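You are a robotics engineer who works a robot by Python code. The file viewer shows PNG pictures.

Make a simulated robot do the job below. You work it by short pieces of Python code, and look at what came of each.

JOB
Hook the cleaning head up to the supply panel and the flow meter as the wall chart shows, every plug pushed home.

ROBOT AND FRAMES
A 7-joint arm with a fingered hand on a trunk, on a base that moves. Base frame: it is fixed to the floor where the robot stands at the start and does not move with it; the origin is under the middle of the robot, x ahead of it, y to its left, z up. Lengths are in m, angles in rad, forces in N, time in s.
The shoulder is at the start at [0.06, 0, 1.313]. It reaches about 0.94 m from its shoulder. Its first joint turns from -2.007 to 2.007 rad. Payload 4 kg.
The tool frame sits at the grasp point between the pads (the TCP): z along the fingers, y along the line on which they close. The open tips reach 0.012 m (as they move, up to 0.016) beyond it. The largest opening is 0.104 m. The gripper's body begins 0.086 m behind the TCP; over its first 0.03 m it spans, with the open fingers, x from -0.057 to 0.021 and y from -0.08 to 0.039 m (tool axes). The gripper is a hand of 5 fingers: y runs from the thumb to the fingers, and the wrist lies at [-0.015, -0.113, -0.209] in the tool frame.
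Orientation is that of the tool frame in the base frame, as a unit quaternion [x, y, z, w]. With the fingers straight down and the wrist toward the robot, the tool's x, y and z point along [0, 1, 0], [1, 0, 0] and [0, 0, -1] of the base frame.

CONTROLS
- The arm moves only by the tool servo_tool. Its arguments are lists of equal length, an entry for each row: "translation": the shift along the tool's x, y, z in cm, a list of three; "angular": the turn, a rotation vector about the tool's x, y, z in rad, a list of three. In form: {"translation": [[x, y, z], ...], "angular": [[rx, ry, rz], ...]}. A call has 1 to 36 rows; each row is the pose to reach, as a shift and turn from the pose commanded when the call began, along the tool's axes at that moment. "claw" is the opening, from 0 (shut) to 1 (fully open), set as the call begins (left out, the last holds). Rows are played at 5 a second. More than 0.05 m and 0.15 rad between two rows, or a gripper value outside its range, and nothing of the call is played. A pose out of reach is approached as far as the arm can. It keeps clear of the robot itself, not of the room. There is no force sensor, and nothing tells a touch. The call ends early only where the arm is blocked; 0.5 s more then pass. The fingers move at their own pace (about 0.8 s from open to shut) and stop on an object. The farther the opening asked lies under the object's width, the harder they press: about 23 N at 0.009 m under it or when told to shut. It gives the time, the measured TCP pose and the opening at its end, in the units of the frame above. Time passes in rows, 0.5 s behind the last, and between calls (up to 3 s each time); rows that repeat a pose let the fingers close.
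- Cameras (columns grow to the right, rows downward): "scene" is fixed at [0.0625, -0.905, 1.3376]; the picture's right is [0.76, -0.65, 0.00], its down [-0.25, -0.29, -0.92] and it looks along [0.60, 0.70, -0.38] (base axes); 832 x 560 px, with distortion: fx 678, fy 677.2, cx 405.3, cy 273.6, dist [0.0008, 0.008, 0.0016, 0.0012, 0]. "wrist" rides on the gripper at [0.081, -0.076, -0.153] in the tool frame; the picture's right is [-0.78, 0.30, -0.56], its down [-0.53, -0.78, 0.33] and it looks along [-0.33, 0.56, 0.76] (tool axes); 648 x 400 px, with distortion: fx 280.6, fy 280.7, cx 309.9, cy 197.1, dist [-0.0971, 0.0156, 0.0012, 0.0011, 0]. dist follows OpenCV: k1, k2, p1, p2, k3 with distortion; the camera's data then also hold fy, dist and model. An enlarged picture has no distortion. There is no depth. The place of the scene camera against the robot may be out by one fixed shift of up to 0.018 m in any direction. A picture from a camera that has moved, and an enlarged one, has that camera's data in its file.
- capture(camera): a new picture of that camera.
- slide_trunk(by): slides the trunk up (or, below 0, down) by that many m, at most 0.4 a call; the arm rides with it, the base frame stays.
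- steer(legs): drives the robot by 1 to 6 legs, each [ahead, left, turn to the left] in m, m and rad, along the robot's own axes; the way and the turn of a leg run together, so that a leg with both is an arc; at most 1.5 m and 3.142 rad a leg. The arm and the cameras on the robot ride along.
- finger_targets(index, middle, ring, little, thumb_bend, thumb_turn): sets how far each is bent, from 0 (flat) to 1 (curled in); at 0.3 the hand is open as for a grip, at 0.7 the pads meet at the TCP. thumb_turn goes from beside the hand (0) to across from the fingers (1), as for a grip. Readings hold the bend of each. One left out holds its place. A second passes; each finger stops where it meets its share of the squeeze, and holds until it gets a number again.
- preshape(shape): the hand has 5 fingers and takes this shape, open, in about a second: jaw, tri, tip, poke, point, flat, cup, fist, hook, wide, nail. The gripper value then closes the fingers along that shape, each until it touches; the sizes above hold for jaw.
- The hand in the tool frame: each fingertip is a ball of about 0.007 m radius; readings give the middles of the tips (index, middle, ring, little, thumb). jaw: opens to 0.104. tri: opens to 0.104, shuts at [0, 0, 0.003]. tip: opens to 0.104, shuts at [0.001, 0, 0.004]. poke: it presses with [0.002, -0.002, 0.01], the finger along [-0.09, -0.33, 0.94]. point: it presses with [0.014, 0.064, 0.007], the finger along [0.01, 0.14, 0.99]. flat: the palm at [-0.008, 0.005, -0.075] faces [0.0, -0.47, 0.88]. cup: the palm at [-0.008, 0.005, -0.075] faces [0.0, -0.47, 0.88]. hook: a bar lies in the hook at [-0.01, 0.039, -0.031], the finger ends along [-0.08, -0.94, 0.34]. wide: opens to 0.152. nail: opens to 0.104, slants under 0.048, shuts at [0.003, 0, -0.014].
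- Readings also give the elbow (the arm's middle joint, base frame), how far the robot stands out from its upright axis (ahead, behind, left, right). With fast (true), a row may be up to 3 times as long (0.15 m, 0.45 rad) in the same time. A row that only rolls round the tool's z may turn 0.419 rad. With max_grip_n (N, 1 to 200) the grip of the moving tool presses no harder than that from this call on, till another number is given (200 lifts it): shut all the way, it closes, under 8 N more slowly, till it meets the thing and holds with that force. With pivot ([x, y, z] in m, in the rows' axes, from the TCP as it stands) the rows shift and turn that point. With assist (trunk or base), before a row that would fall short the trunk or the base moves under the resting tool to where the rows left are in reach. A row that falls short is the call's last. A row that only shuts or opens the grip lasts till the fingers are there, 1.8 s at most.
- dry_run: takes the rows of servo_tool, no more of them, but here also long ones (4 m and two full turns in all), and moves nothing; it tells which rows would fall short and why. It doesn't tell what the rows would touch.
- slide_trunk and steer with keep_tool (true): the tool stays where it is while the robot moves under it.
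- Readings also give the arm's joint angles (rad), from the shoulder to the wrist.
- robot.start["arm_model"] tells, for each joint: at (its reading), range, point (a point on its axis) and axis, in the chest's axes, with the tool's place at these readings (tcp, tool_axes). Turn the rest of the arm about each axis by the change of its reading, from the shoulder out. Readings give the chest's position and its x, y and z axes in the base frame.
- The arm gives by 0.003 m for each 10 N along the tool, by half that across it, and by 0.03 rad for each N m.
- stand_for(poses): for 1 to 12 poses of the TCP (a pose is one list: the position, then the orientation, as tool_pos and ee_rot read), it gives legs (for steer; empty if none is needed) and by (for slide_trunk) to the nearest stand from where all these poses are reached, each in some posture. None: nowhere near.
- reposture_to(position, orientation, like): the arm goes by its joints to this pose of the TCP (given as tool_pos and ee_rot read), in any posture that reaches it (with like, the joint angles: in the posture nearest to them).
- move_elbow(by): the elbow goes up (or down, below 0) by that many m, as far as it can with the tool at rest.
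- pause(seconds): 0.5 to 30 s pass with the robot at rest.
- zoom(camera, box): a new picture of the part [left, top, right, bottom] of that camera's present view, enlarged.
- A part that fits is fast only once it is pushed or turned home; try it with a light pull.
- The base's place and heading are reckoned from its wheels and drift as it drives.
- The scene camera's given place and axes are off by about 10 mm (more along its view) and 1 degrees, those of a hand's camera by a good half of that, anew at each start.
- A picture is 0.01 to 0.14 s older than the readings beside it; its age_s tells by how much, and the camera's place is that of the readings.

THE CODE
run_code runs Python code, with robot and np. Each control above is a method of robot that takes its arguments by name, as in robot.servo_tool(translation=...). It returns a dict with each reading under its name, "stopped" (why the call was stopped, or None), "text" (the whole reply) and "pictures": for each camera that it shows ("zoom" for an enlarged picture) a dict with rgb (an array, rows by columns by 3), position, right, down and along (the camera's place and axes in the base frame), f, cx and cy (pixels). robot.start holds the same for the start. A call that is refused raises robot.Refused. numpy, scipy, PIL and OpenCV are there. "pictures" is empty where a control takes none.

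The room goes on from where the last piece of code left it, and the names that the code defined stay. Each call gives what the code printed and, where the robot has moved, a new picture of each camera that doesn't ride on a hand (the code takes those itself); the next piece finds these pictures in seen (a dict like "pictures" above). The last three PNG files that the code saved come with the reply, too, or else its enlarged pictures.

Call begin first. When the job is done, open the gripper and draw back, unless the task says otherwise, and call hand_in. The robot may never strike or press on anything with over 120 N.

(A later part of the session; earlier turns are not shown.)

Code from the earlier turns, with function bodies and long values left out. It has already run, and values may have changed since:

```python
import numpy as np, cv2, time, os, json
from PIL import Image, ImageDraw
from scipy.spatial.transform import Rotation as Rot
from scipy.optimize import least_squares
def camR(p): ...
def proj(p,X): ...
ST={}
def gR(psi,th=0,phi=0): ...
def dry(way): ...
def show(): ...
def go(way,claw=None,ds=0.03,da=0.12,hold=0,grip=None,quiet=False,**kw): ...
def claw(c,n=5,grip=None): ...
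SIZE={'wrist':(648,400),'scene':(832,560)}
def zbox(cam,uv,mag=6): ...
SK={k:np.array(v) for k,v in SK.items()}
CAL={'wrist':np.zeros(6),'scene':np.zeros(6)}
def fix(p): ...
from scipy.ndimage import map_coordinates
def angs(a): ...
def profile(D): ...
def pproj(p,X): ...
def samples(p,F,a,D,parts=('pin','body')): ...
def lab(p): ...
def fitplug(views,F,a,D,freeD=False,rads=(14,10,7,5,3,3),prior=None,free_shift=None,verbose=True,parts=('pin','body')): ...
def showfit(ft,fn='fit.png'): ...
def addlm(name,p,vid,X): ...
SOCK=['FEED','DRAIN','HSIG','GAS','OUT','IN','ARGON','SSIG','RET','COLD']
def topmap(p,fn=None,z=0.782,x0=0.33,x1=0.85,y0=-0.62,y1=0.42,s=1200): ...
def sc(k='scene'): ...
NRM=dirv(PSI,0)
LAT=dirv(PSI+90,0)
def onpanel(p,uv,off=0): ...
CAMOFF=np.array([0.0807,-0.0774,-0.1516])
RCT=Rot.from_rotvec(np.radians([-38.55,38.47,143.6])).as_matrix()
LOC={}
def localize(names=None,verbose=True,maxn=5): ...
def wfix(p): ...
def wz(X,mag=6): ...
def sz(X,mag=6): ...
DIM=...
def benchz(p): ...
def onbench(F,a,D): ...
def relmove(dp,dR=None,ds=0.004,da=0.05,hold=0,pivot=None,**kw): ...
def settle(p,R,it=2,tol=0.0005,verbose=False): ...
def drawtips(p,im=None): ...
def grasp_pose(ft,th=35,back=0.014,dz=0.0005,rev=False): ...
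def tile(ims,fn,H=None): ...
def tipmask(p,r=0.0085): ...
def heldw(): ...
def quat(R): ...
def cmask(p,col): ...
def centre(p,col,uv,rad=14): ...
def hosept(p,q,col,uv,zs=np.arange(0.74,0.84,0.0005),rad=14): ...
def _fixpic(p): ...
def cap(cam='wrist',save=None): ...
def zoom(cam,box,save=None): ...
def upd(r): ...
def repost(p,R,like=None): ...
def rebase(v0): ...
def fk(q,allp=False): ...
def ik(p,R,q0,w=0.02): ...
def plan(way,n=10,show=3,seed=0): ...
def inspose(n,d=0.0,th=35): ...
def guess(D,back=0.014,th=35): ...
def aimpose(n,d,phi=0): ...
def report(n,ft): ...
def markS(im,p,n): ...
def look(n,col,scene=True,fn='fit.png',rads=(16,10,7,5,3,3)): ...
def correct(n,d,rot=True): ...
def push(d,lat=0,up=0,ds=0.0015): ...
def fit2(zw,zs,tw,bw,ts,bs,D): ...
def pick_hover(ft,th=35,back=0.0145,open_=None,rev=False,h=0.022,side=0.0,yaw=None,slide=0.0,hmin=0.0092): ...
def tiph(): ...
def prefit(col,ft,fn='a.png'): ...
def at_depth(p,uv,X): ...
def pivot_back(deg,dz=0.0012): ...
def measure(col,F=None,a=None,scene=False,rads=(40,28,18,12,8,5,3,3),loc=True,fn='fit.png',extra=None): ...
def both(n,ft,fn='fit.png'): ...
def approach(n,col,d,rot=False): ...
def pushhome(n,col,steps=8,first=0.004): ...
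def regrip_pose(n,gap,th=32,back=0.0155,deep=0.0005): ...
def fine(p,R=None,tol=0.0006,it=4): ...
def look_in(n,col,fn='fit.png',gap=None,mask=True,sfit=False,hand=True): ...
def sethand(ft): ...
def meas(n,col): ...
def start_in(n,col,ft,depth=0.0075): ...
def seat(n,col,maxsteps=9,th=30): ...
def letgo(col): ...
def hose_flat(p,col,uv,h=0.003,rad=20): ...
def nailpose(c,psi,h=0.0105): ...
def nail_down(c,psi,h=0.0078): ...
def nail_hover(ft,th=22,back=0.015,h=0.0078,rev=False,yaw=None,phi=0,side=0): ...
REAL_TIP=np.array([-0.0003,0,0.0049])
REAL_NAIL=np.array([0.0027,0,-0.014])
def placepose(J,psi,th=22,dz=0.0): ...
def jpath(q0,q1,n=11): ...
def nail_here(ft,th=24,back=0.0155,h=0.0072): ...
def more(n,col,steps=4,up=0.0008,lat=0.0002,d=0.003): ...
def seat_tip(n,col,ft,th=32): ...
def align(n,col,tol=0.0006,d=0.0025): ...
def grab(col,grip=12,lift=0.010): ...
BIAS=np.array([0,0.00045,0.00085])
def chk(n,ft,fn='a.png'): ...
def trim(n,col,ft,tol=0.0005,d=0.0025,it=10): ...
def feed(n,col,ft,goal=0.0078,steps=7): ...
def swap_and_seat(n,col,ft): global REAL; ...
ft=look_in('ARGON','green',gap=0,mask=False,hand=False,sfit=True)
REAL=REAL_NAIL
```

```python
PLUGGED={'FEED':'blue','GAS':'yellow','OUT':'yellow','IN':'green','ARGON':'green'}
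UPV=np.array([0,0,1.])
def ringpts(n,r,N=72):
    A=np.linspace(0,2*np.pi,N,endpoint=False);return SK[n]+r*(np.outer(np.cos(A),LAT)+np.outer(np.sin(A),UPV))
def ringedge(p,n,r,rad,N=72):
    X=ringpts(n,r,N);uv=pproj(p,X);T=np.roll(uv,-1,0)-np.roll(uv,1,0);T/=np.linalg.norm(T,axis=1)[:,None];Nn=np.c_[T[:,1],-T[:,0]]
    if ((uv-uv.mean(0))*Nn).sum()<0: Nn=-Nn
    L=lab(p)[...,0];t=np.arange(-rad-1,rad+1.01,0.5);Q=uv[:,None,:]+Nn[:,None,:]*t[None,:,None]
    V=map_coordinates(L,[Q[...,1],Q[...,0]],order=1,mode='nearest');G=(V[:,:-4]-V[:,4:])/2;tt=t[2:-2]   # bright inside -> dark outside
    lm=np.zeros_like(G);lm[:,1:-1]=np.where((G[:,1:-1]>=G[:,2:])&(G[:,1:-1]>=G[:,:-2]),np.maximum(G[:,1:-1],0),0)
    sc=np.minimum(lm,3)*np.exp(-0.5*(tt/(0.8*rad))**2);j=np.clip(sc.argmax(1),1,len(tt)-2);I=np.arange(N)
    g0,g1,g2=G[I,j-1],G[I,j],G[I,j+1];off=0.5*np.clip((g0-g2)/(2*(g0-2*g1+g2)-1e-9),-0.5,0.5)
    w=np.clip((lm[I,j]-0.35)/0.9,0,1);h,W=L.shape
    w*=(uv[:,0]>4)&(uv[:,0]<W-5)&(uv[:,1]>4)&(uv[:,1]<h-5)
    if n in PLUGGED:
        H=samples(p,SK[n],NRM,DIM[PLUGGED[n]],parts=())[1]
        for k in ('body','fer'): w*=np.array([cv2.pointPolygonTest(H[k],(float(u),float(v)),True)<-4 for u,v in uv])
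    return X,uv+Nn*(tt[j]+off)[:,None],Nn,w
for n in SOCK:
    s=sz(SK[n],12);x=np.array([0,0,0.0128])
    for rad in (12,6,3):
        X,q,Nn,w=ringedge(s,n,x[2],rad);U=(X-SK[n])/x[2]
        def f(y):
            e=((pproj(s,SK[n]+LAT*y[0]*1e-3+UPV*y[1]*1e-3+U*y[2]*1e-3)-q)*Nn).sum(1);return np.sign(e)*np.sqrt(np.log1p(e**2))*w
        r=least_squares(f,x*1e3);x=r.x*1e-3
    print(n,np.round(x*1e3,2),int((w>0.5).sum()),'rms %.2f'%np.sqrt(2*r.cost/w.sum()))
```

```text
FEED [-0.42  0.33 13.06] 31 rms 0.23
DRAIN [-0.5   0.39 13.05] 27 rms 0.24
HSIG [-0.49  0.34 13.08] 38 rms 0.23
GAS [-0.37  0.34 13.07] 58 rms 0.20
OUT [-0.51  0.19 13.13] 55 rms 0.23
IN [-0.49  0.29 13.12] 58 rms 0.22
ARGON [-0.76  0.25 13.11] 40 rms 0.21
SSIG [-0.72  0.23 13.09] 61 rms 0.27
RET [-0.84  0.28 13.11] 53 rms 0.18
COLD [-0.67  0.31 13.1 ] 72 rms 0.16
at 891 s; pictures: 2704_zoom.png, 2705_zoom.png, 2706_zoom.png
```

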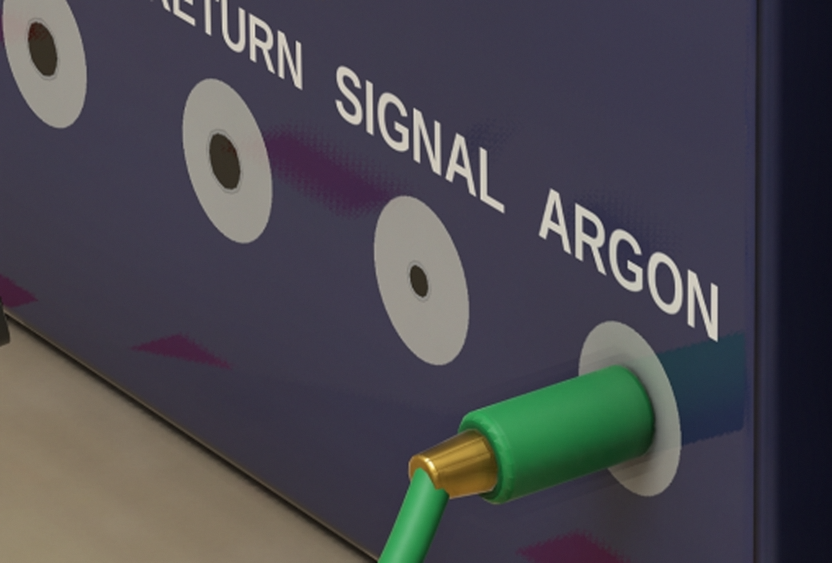

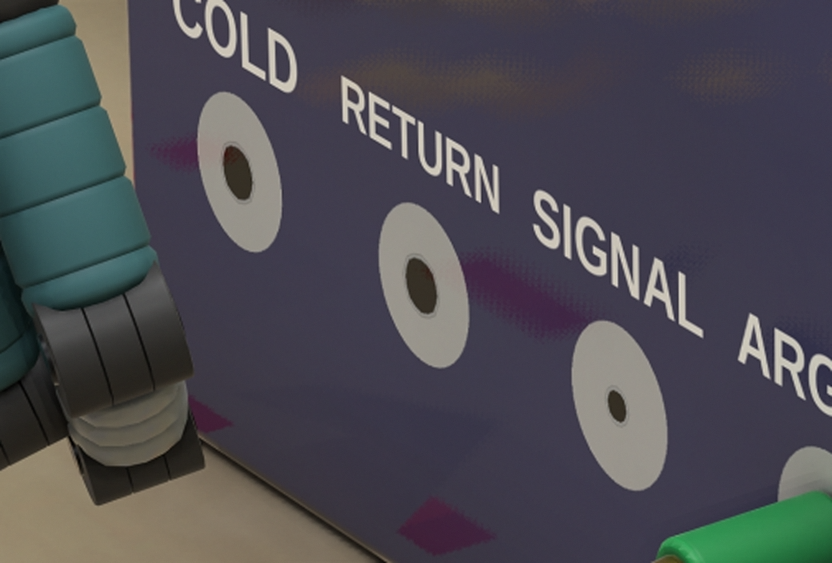

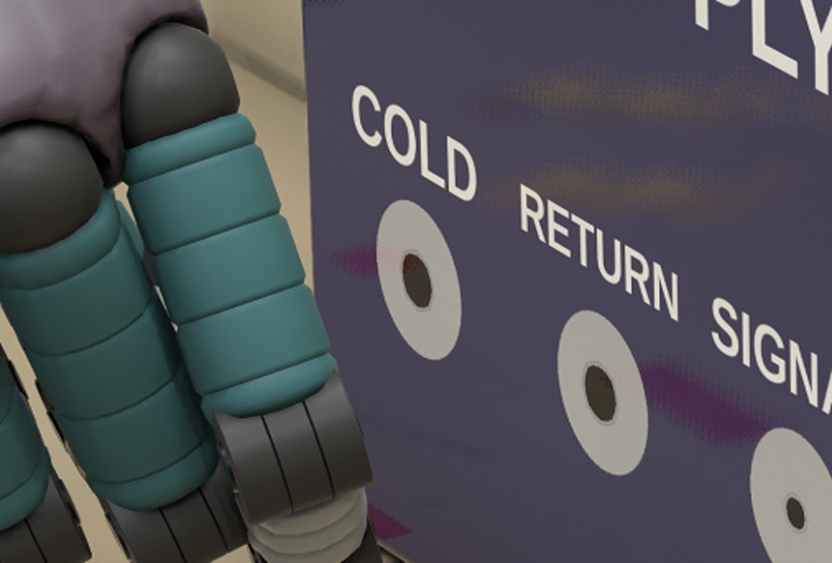

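```python
RR_=0.01305
def ringpts(n,r,N=72):
    A=np.linspace(0,2*np.pi,N,endpoint=False);return SK[n]+NRM*0.00045+r*(np.outer(np.cos(A),LAT)+np.outer(np.sin(A),UPV))
localize_holes=localize
def localize(names=None,verbose=True,maxn=5):
    full=cap('wrist');f=fix(full);W,H=SIZE['wrist']
    o0=f['position']+0.34*(full['tp']+full['tR']@CAMOFF-full['position']);R0=camR(f);f0=dict(f);f0['position']=o0
    cand=[]
    for n in sorted(names or SOCK,key=lambda n:np.linalg.norm(SK[n]-o0)):
        if (SK[n]-o0)@f['along']<0.05 or (SK[n]-o0)@NRM<0.004: continue
        uv=proj(f0,SK[n]);Xc=(SK[n]-o0)@R0
        if 10<uv[0]<W-10 and 10<uv[1]<H-10 and np.hypot(*Xc[:2])/Xc[2]<1.6: cand.append(n)
    k=max(maxn,4)
    if len(cand)>k: cand=cand[:k-1]+[cand[min(len(cand)-1,k+1)]]
    Z={n:zoom('wrist',zbox('wrist',proj(f0,SK[n]),5)) for n in cand}
    def setp(z,x):
        R=Rot.from_rotvec(x[3:]*1e-3).as_matrix()@R0;z.update(position=o0+x[:3]*1e-3,right=R[:,0],down=R[:,1],along=R[:,2],fixed=True);return z
    x=np.zeros(6);M={};s=None
    for rad in (12,7,4,3):
        M={n:ringedge(setp(z,x),n,RR_,rad) for n,z in Z.items()}
        def fr(y,raw=False):
            r=[y[:3]/0.7,y[3:]/0.8];E={}
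            for n,(X,q,Nn,w) in M.items():
                e=((pproj(setp(Z[n],y),X)-q)*Nn).sum(1);E[n]=e;sc=rad/4
                r.append(np.sign(e)*sc*np.sqrt(np.log1p((e/sc)**2))*w*0.55)
            return E if raw else np.concatenate(r)
        s=least_squares(fr,x);x=s.x
    E=fr(x,True);inl={n:int(((abs(E[n])<1)&(M[n][3]>0.4)).sum()) for n in M}
    R=Rot.from_rotvec(x[3:]*1e-3).as_matrix()@R0;o=o0+x[:3]*1e-3
    sd=np.sqrt(np.diag(np.linalg.inv(s.jac.T@s.jac)))
    Rn=R@Rot.from_rotvec(CAL['wrist'][3:]).as_matrix().T;Rt=Rn@RCT.T;tp=o-Rn@CAL['wrist'][:3]-Rt@CAMOFF
    LOC.update(o=o,R=R,tp=tp,tR=Rt,full=full,inl=inl)
    if verbose: print('loc',inl,'d',np.round(x,2),'sd',np.round(sd[:3],2),'tool',tp,'vs reading',np.round((tp-ST['p'])*1000,1))
    return wfix(full)
t0=time.time();localize_holes();t1=time.time();localize();print(t1-t0,time.time()-t1)
Image.fromarray(LOC['full']['rgb']).save('w.png')
```

```text
loc ['SSIG', 'HSIG', 'DRAIN'] d [-0.42  0.43 -0.4  -0.03  0.18  0.59] sd [0.17 0.16 0.19] cost 1.5 tool [ 0.5797 -0.0992  0.9006] vs reading [-0.4 -0.6 -0.7]
loc {'SSIG': 72, 'ARGON': 58, 'IN': 57, 'OUT': 42, 'DRAIN': 72} d [-0.38  0.35 -0.23  0.33  0.21  0.81] sd [0.2  0.16 0.17] tool [ 0.5798 -0.0992  0.9008] vs reading [-0.3 -0.7 -0.6]
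4.267749309539795 3.433412790298462
at 891 s; pictures: w.png
```

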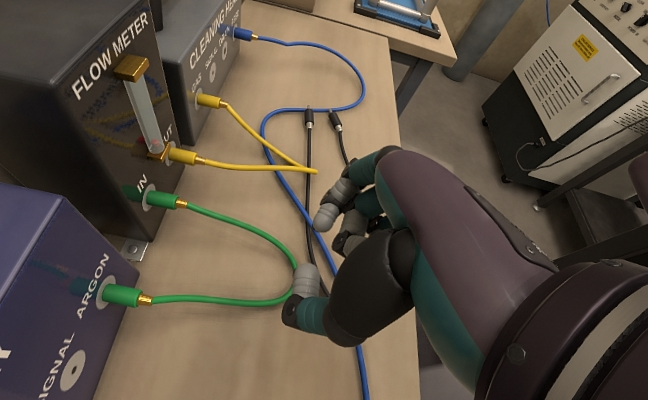

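```python
upd(robot.preshape(shape='tip'));REAL=REAL_TIP;D=DIM['black']
way=[(np.array([0.52,-0.22,0.90]),gR(-40,24)),(np.array([0.505,-0.315,0.845]),gR(-72,25))]
print(dry(way)['text'][:80])
go(way,claw=0.2,ds=0.025,hold=2);show()
w=localize(); X=np.array([0.54,-0.355,0.786]); zy=wz(X,2.5); sy=sz(X,6)
tile([zy['rgb'],sy['rgb']],'a.png');Image.fromarray(w['rgb']).save('w.png')
```

```text
every row is in reach
fingertips at the last pose, as now bent (base frame): [[0
at [ 0.5048 -0.3164  0.8454] err mm [ 0.2  1.4 -0.4] rot deg [-0.01 -0.12  0.21] gap 0.022
p [ 0.5048 -0.3164  0.8454] gap 0.022 q [0.356, 0.951, 0.382, 1.634, 2.262, -1.363, 0.337] elbow [0.3738, -0.2489, 1.3051]
loc {} d [0. 0. 0. 0. 0. 0.] sd [0.7 0.7 0.7] tool [ 0.5029 -0.3167  0.8453] vs reading [-1.9 -0.3 -0.1]
at 895 s; pictures: scene, a.png, w.png
```

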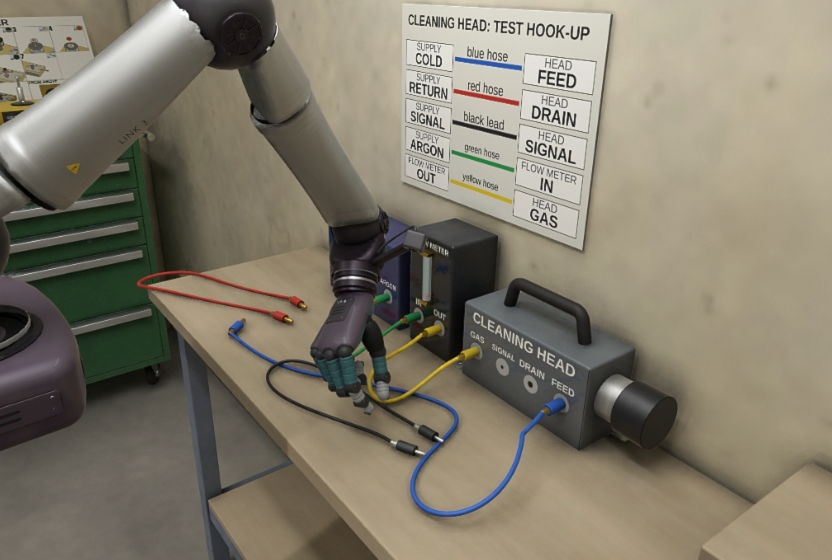

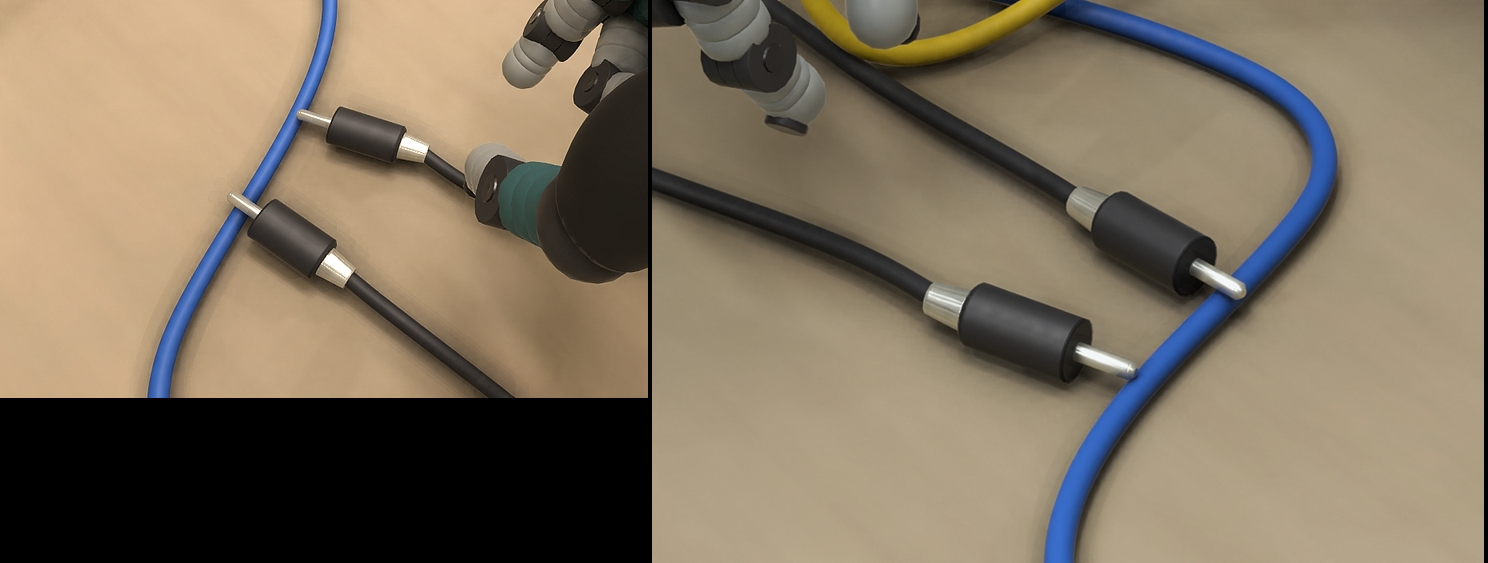

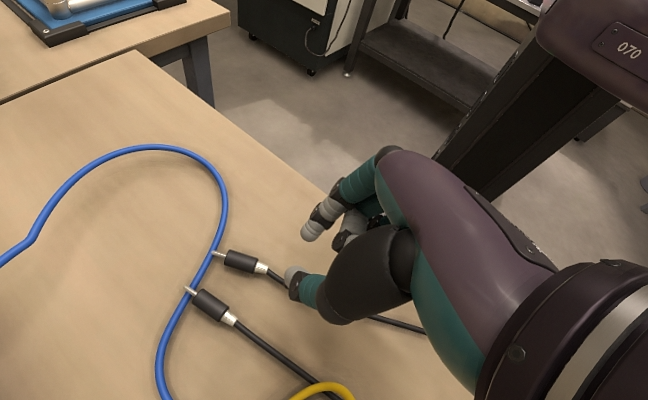

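```python
fk1=fit2(zy,sy,(298,114),(427,153),(1136-652,372),(928-652,297),D)
fk2=fit2(zy,sy,(230,195),(349,280),(1244-652,293),(1073-652,200),D)
showfit(fk1)
gp,R=pick_hover(fk1,th=22,open_=0.195,back=0.015,hmin=0.0088)
f=prefit('black',fk1)
```

```text
tri [ 0.8  0.3 50. ]
F [ 0.526  -0.3738  0.7861] yaw,pitch [-69.9   0.2] D [ 6.9  26.    1.95 13.9 ] inl [(0, 'pin', 20, 39), (0, 'body', 45, 113), (1, 'pin', 21, 42), (1, 'body', 100, 133)] sd [0.07 0.1  0.1  0.13 0.13] shifts [-0.06  0.04 -0.    0.06 -0.04  0.  ]
tri [ 0.9  0.  50.2]
F [ 0.5637 -0.3698  0.7875] yaw,pitch [-84.9   2. ] D [ 6.9  26.    1.95 13.9 ] inl [(0, 'pin', 21, 36), (0, 'body', 62, 117), (1, 'pin', 44, 44), (1, 'body', 94, 135)] sd [0.07 0.12 0.12 0.1  0.12] shifts [-0.   -0.   -0.01  0.    0.    0.01]
at [ 0.5186 -0.3588  0.8106] err mm [1.6 0.8 1.4] rot deg [ 0.3   0.   -0.25] gap 0.0221
hover err [-1.  -1.2 -9.4]
low err [ 0.5  0.  -5.6]
down err [-0.6 -0.4 -1.7] gap 0.0188 tip heights [11.3 12.1]
in hand: F [13.6 -1.1 11.9] lean 21.6 side -0.5 s=-15.6 below pads 1.4 y -1.0 gap 0.0188
at 900 s; pictures: scene, fit.png, a.png
```

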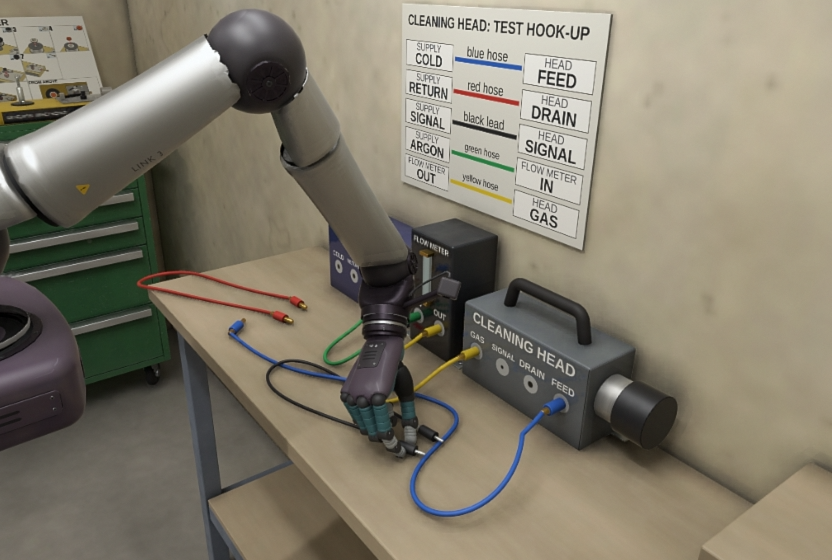

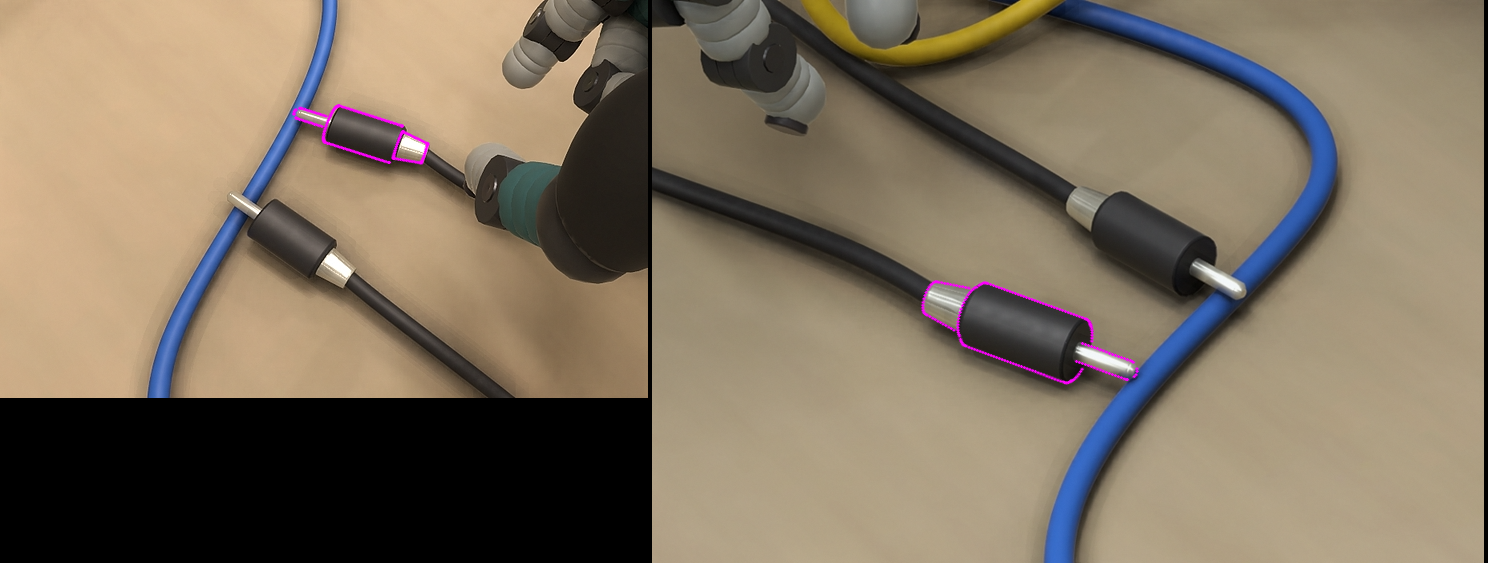

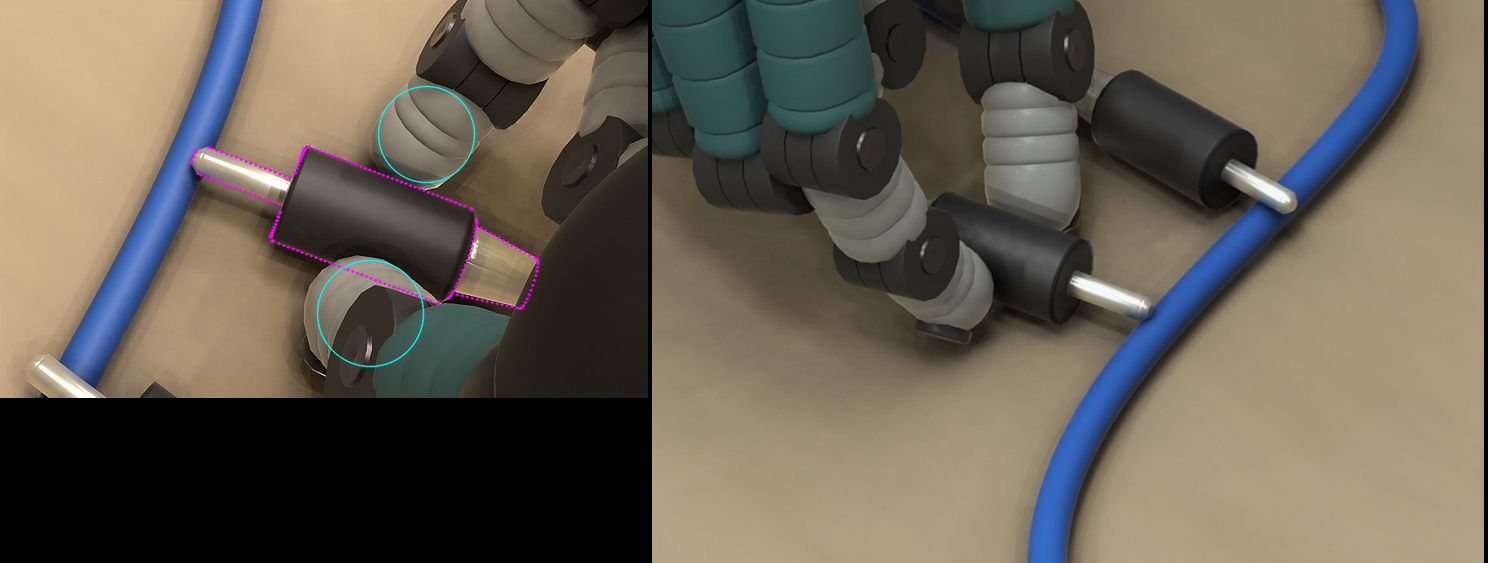

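```python
claw(0,n=8,grip=6)
relmove([0,0,0.007],hold=2,max_grip_n=8)
ft=measure('black',fn=None)
J=(0.460,-0.325)
way=[placepose((0.49,-0.332),-55,dz=0.007),placepose(J,-33,dz=0.007)]
go(way,ds=0.006,da=0.06,hold=2)
ft=measure('black',fn=None)
zz=wz(ft['F'],5);ss=sz(ft['F'],9);tipmask(zz);tipmask(ss)
p,R=placepose(J,-33,dz=0.0008);relmove(p-LOC['tp'],ds=0.003,hold=2)
claw(0.21,n=5);relmove([0,0,0.045],ds=0.01,hold=2)
w=localize(); X=np.array([0.48,-0.34,0.786]); zy=wz(X,5); sy=sz(X,10)
tile([zy['rgb'],sy['rgb']],'a.png');topmap(cap('scene'),'map.png');
```

```text
gap 0.0166 tips [[0.0006, 0.011, 0.0028], [-0.0085, -0.0014, -0.0592], [0.0004, -0.0125, 0.0018]] p [ 0.5212 -0.3574  0.7904]
inl 0.60 in hand: F [13.2 -1.2 12.2] lean 21.8 side -1.0 s=-15.3 below pads 1.7 y -0.9 gap 0.0148
at [ 0.4751 -0.335   0.7991] err mm [ 0.6 -0.9 -0.7] rot deg [-0.14 -0.3   0.17] gap 0.0152
inl 0.27 in hand: F [13.4 -0.1 12.9] lean 18.9 side 1.8 s=-15.5 below pads 3.1 y -0.6 gap 0.0152
gap 0.0208 tips [[-0.0004, 0.0174, 0.0045], [-0.0081, -0.0043, -0.0473], [0.0002, -0.0194, 0.0029]] p [ 0.4753 -0.3368  0.7934]
loc {} d [0. 0. 0. 0. 0. 0.] sd [0.7 0.7 0.7] tool [ 0.4723 -0.3369  0.8388] vs reading [-0.3 -0.5  0. ]
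at 911 s; pictures: scene, a.png, map.png
```

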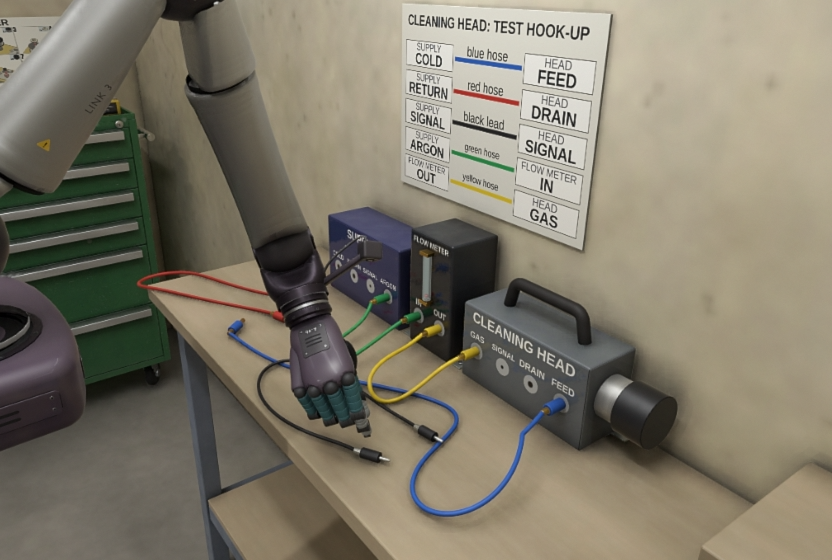

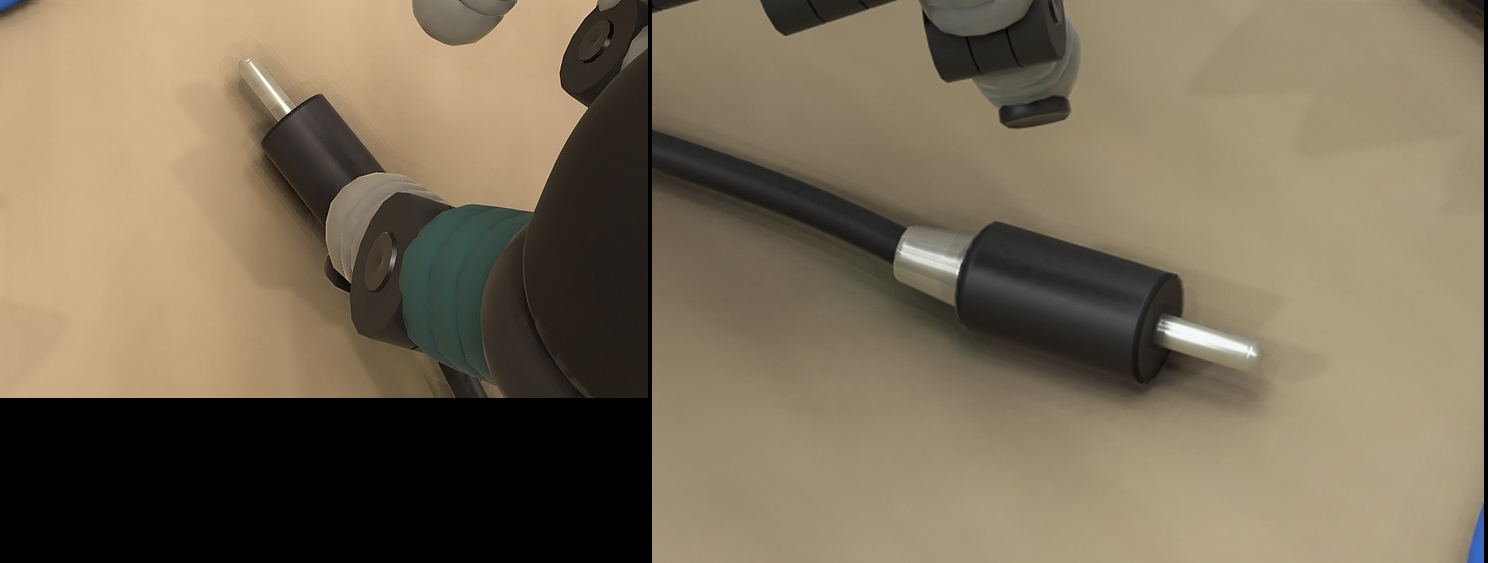

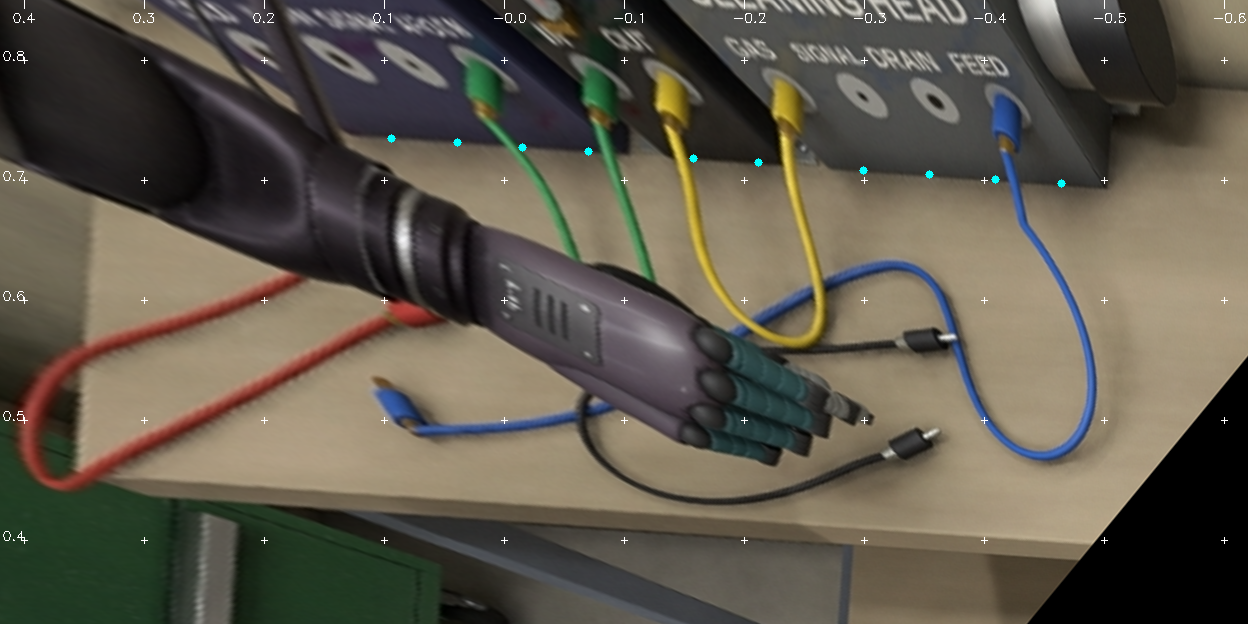

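```python
relmove([0,0,0.02],ds=0.01)
upd(robot.preshape(shape='nail'));REAL=REAL_NAIL
way=[(np.array([0.525,-0.325,0.825]),gR(-79,21))]
print(dry(way)['text'][:80])
go(way,claw=0.225,ds=0.02,hold=2);show()
w=localize(); zy=wz(fk2['F']+[0,0.008,0],5); sy=sz(fk2['F'],10)
fk2=fitplug([zy,sy],fk2['F'],fk2['a'],D,free_shift=[0.0007,0.0002],rads=(24,16,12,8,5,3,3))
fd=fitplug([zy,sy],fk2['F'],fk2['a'],D,freeD=True,free_shift=[0.0007,0.0002],rads=(5,3,3))
showfit(fd)
```

```text
every row is in reach
fingertips at the last pose, as now bent (base frame): [[0
at [ 0.5285 -0.3216  0.8251] err mm [-3.5 -3.4 -0.1] rot deg [-0.29 -0.09 -0.44] gap 0.0241
p [ 0.5285 -0.3216  0.8251] gap 0.0241 q [0.367, 1.044, 0.36, 1.461, 2.367, -1.405, 0.265] elbow [0.389, -0.2575, 1.2789]
loc {} d [0. 0. 0. 0. 0. 0.] sd [0.7 0.7 0.7] tool [ 0.5266 -0.3217  0.8251] vs reading [-1.9 -0.1 -0. ]
F [ 0.5639 -0.3685  0.7864] yaw,pitch [-85.3   2.3] D [ 6.9001 26.      1.9501 13.9   ] inl [(0, 'pin', 31, 35), (0, 'body', 111, 115), (1, 'pin', 38, 42), (1, 'body', 77, 133)] sd [0.14 0.16 0.16 0.04 0.07] shifts [-0.21  0.42  0.18  0.02 -0.03 -0.01]
F [ 0.564  -0.3685  0.7862] yaw,pitch [-85.3   2.4] D [ 6.9445 26.1177  1.9808 14.0965] inl [(0, 'pin', 33, 37), (0, 'body', 118, 121), (1, 'pin', 44, 44), (1, 'body', 78, 136)] sd [0.15 0.16 0.17 0.04 0.06] shifts [-0.36  0.34 -0.01  0.03 -0.03  0.  ]
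at 915 s; pictures: scene, fit.png
```

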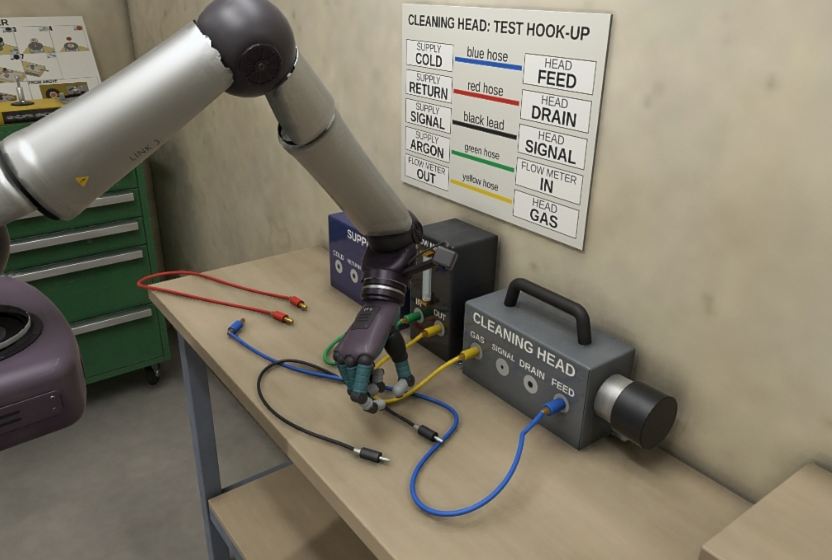

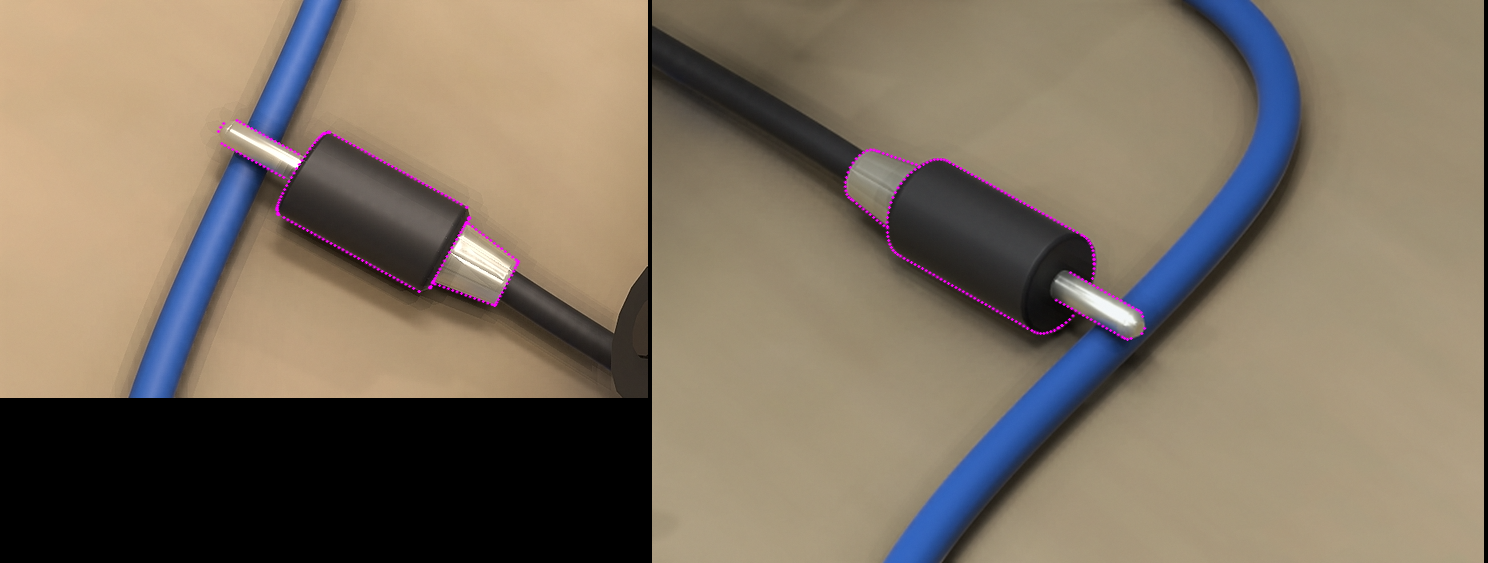

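```python
DIM['black']=[0.00693,0.02605,0.00197,0.0140];D=DIM['black']
p,R=nail_hover(fk2,th=21,back=0.016,h=0.0072,yaw=-80)
f=prefit('black',fk2);print(angs(f['a']),f['F']);show()
Image.fromarray(zoom('scene',[330,190,530,325])['rgb']).save('b.png')
```

```text
hover err [ -1.7  -0.1 -11.5]
low err [ 0.1 -0.8 -6.2]
tip heights [8.7 9.7] err [-1.   1.9 -2. ] gap 0.0237
in hand: F [16.5  1.2 -7.6] lean 20.7 side 6.2 s=-15.2 below pads 1.1 y -0.5 gap 0.0237
(np.float64(-86.38476670207656), np.float64(0.3576446975194967)) [ 0.5642 -0.3701  0.7859]
p [ 0.5649 -0.3567  0.7727] gap 0.0237 q [0.37, 1.236, 0.326, 1.215, 2.334, -1.421, 0.206] elbow [0.412, -0.2667, 1.2161]
at 920 s; pictures: scene, a.png, b.png
```

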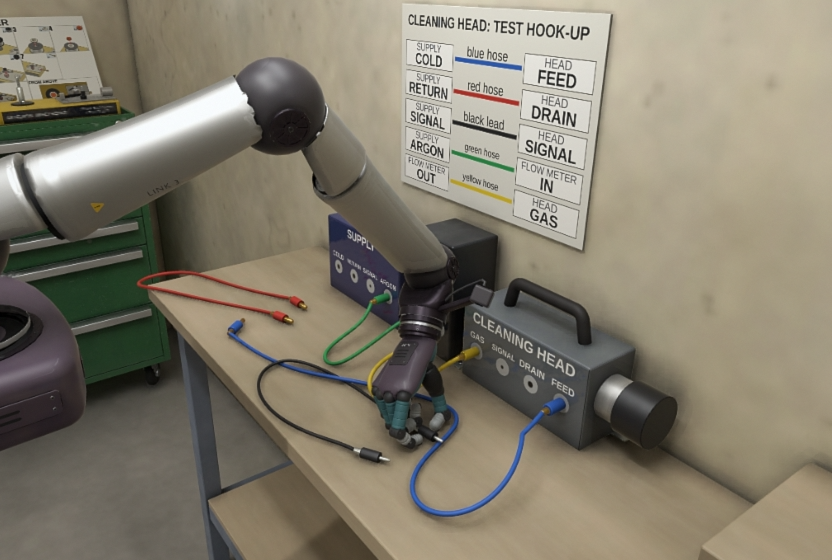

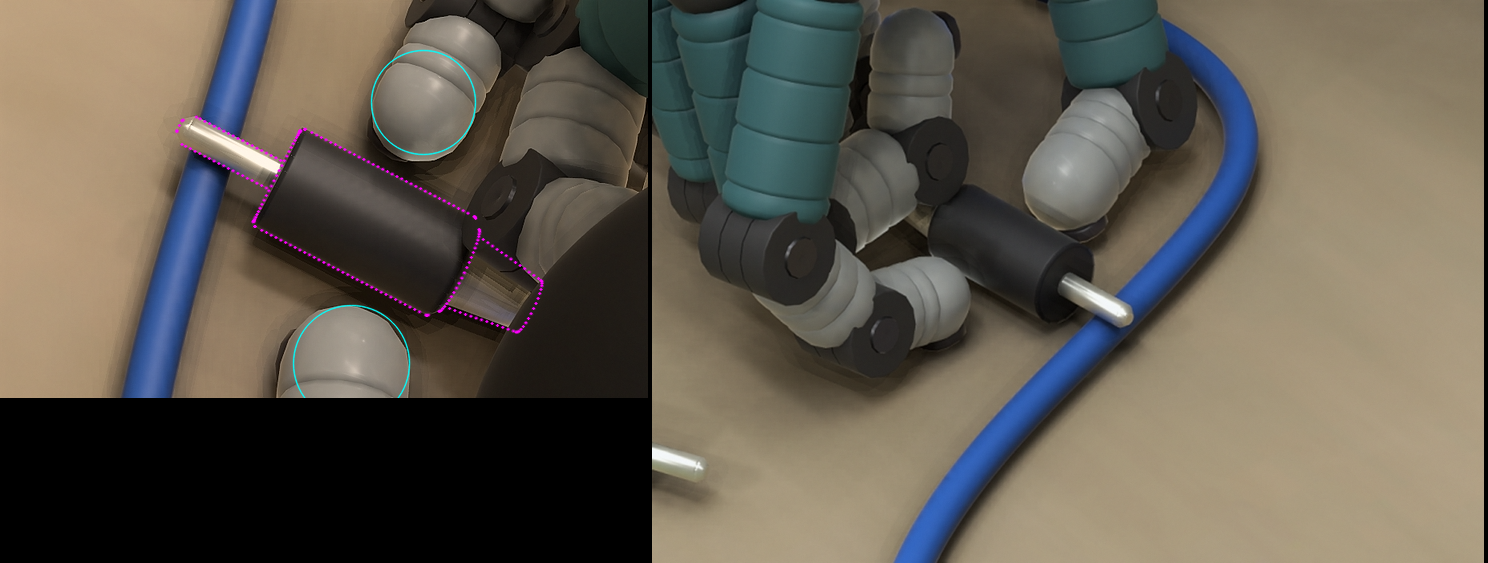

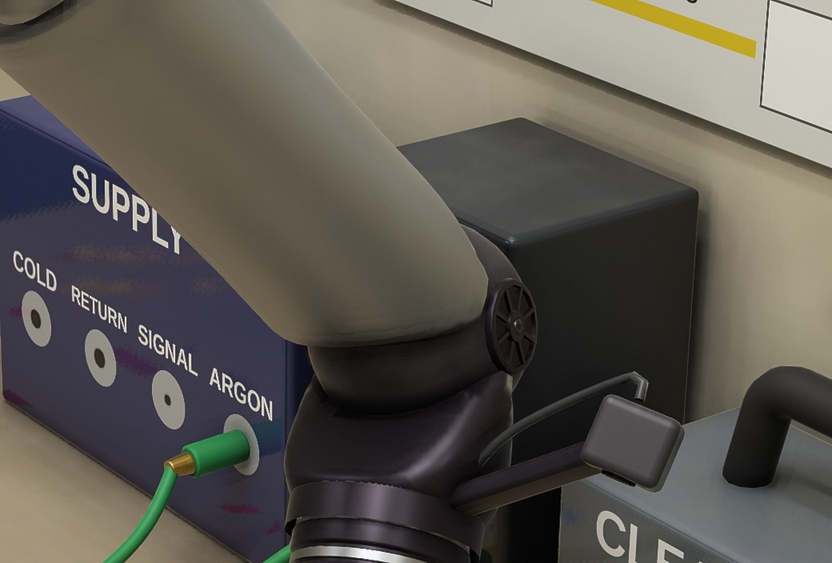

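```python
ft=grab('black')
z_=ST['p'][2]
way=[(np.array([0.565,-0.365,z_+0.02]),gR(-62,22)),(np.array([0.59,-0.372,z_+0.035]),gR(-30,22))]
print(dry(way)['text'][:60])
go(way,ds=0.006,da=0.06,hold=2)
ft=measure('black',extra=[sz(heldw()[0],4)['rgb']]);show()
```

```text
gap 0.01 tips [[0.0043, 0.0111, -0.0139], [-0.0085, -0.0045, -0.0556], [0.003, -0.0131, -0.0154]] p [ 0.5637 -0.3566  0.7726]
inl 0.55 in hand: F [16.4 -1.1 -7. ] lean 18.9 side 2.3 s=-15.2 below pads 2.2 y -1.7 gap 0.0084
every row is in reach
fingertips at the last pose, as now be
at [ 0.5902 -0.3692  0.8151] err mm [-0.2 -2.8 -0.5] rot deg [-0.58 -0.01 -0.34] gap 0.0084
inl 0.57 in hand: F [16.3 -0.9 -6.9] lean 18.1 side 2.1 s=-15.1 below pads 2.5 y -1.4 gap 0.0084
p [ 0.5902 -0.3692  0.8151] gap 0.0084 q [0.387, 0.974, 0.29, 1.66, 1.801, -0.99, -0.094] elbow [0.3744, -0.2555, 1.3016]
at 927 s; pictures: scene, a.png, fit.png
```

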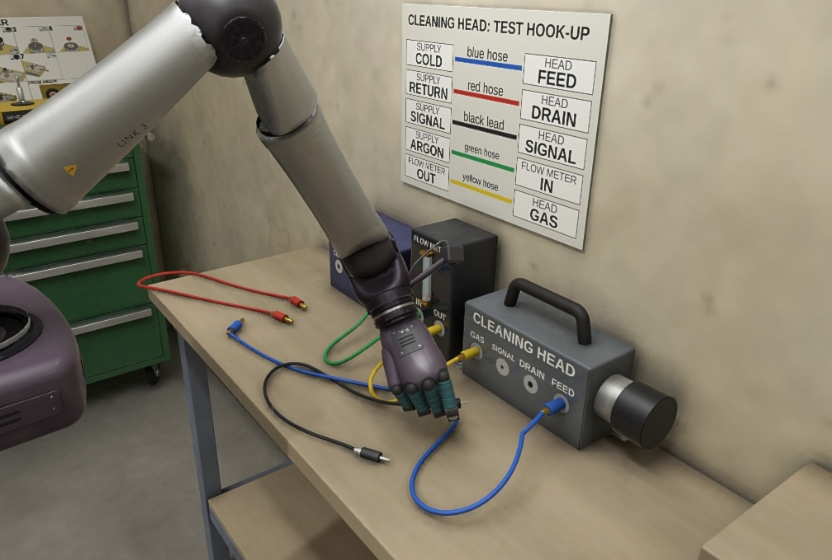

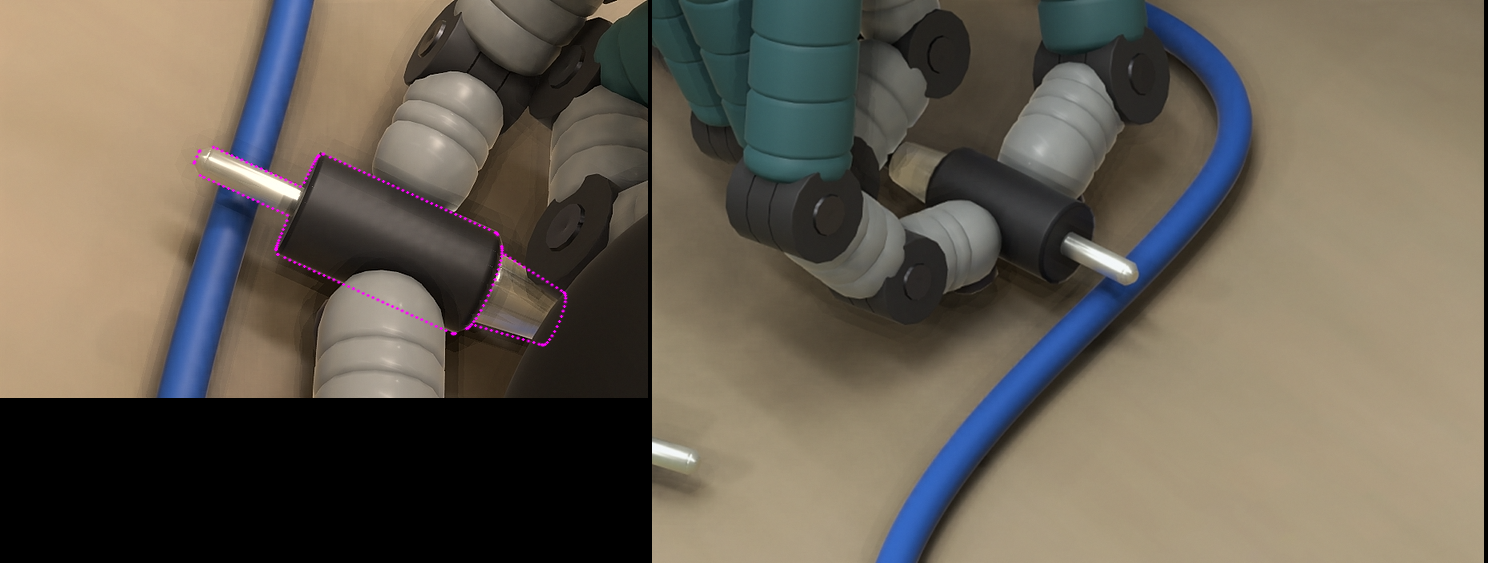

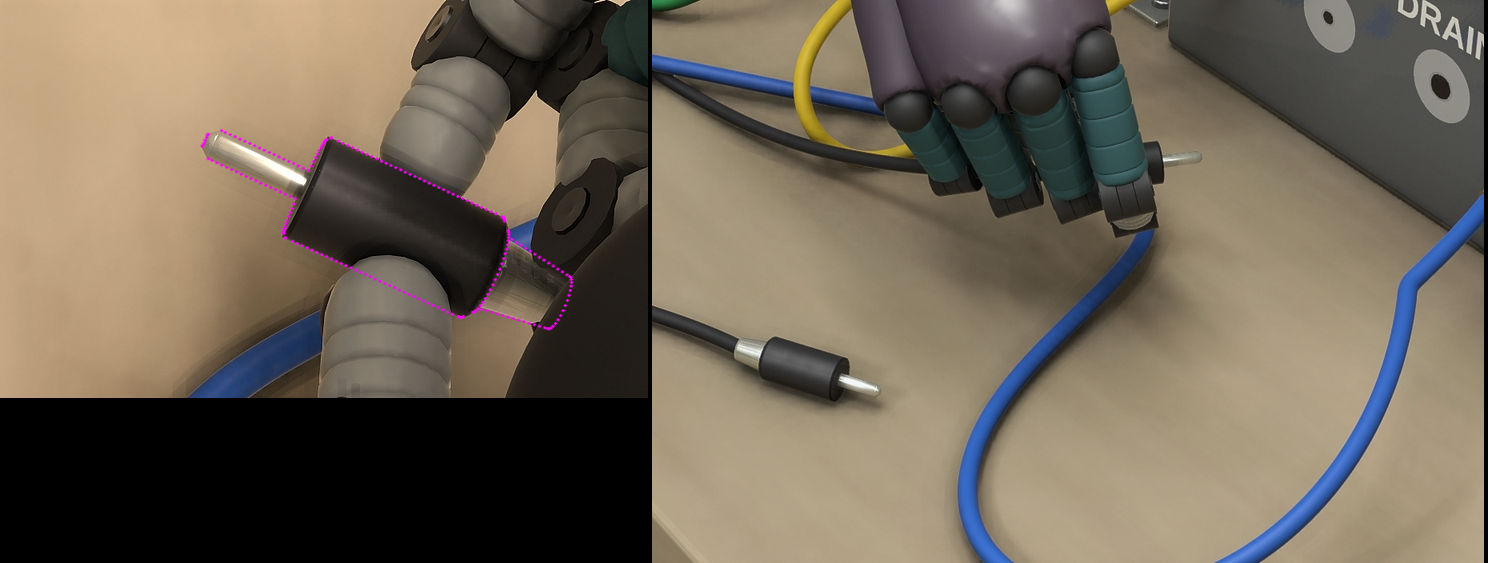

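```python
def relean(c,psi,th0,th1,h=0.0074):
    """rest the held plug on the bench at xy c, loosen, lean the hand to th1, tighten"""
    t=np.array(ST['r']['fingertips']);m=(t[0]+t[4])/2;C=np.array([c[0],c[1],benchz(c)+h])
    R0,R1=gR(psi,th0),gR(psi,th1)
    go([(C-R0@m+[0,0,0.02],R0),(C-R0@m+[0,0,0.004],R0)],ds=0.006,da=0.06,hold=2,quiet=True);localize(verbose=False,maxn=3)
    relmove((C-R0@m-LOC['tp'])*[0.5,0.5,1],ds=0.003,hold=2,max_grip_n=2);localize(verbose=False,maxn=3);print('down',tiph())
    relmove([0,0,0],R1@R0.T,da=0.03,hold=2,pivot=m+[0,0,0.004]);localize(verbose=False,maxn=3);print('leaned',tiph())
relean((0.552,-0.348),-58,18,27)
ft=measure('black',extra=[sz(heldw()[0],8)['rgb']])
```

```text
down [12.7 12.8]
leaned [13.1 12.3]
inl 0.32 in hand: F [14.1  0.7 -4.9] lean 23.0 side 2.2 s=-14.1 below pads 3.9 y 0.1 gap 0.011
at 934 s; pictures: scene, fit.png
```

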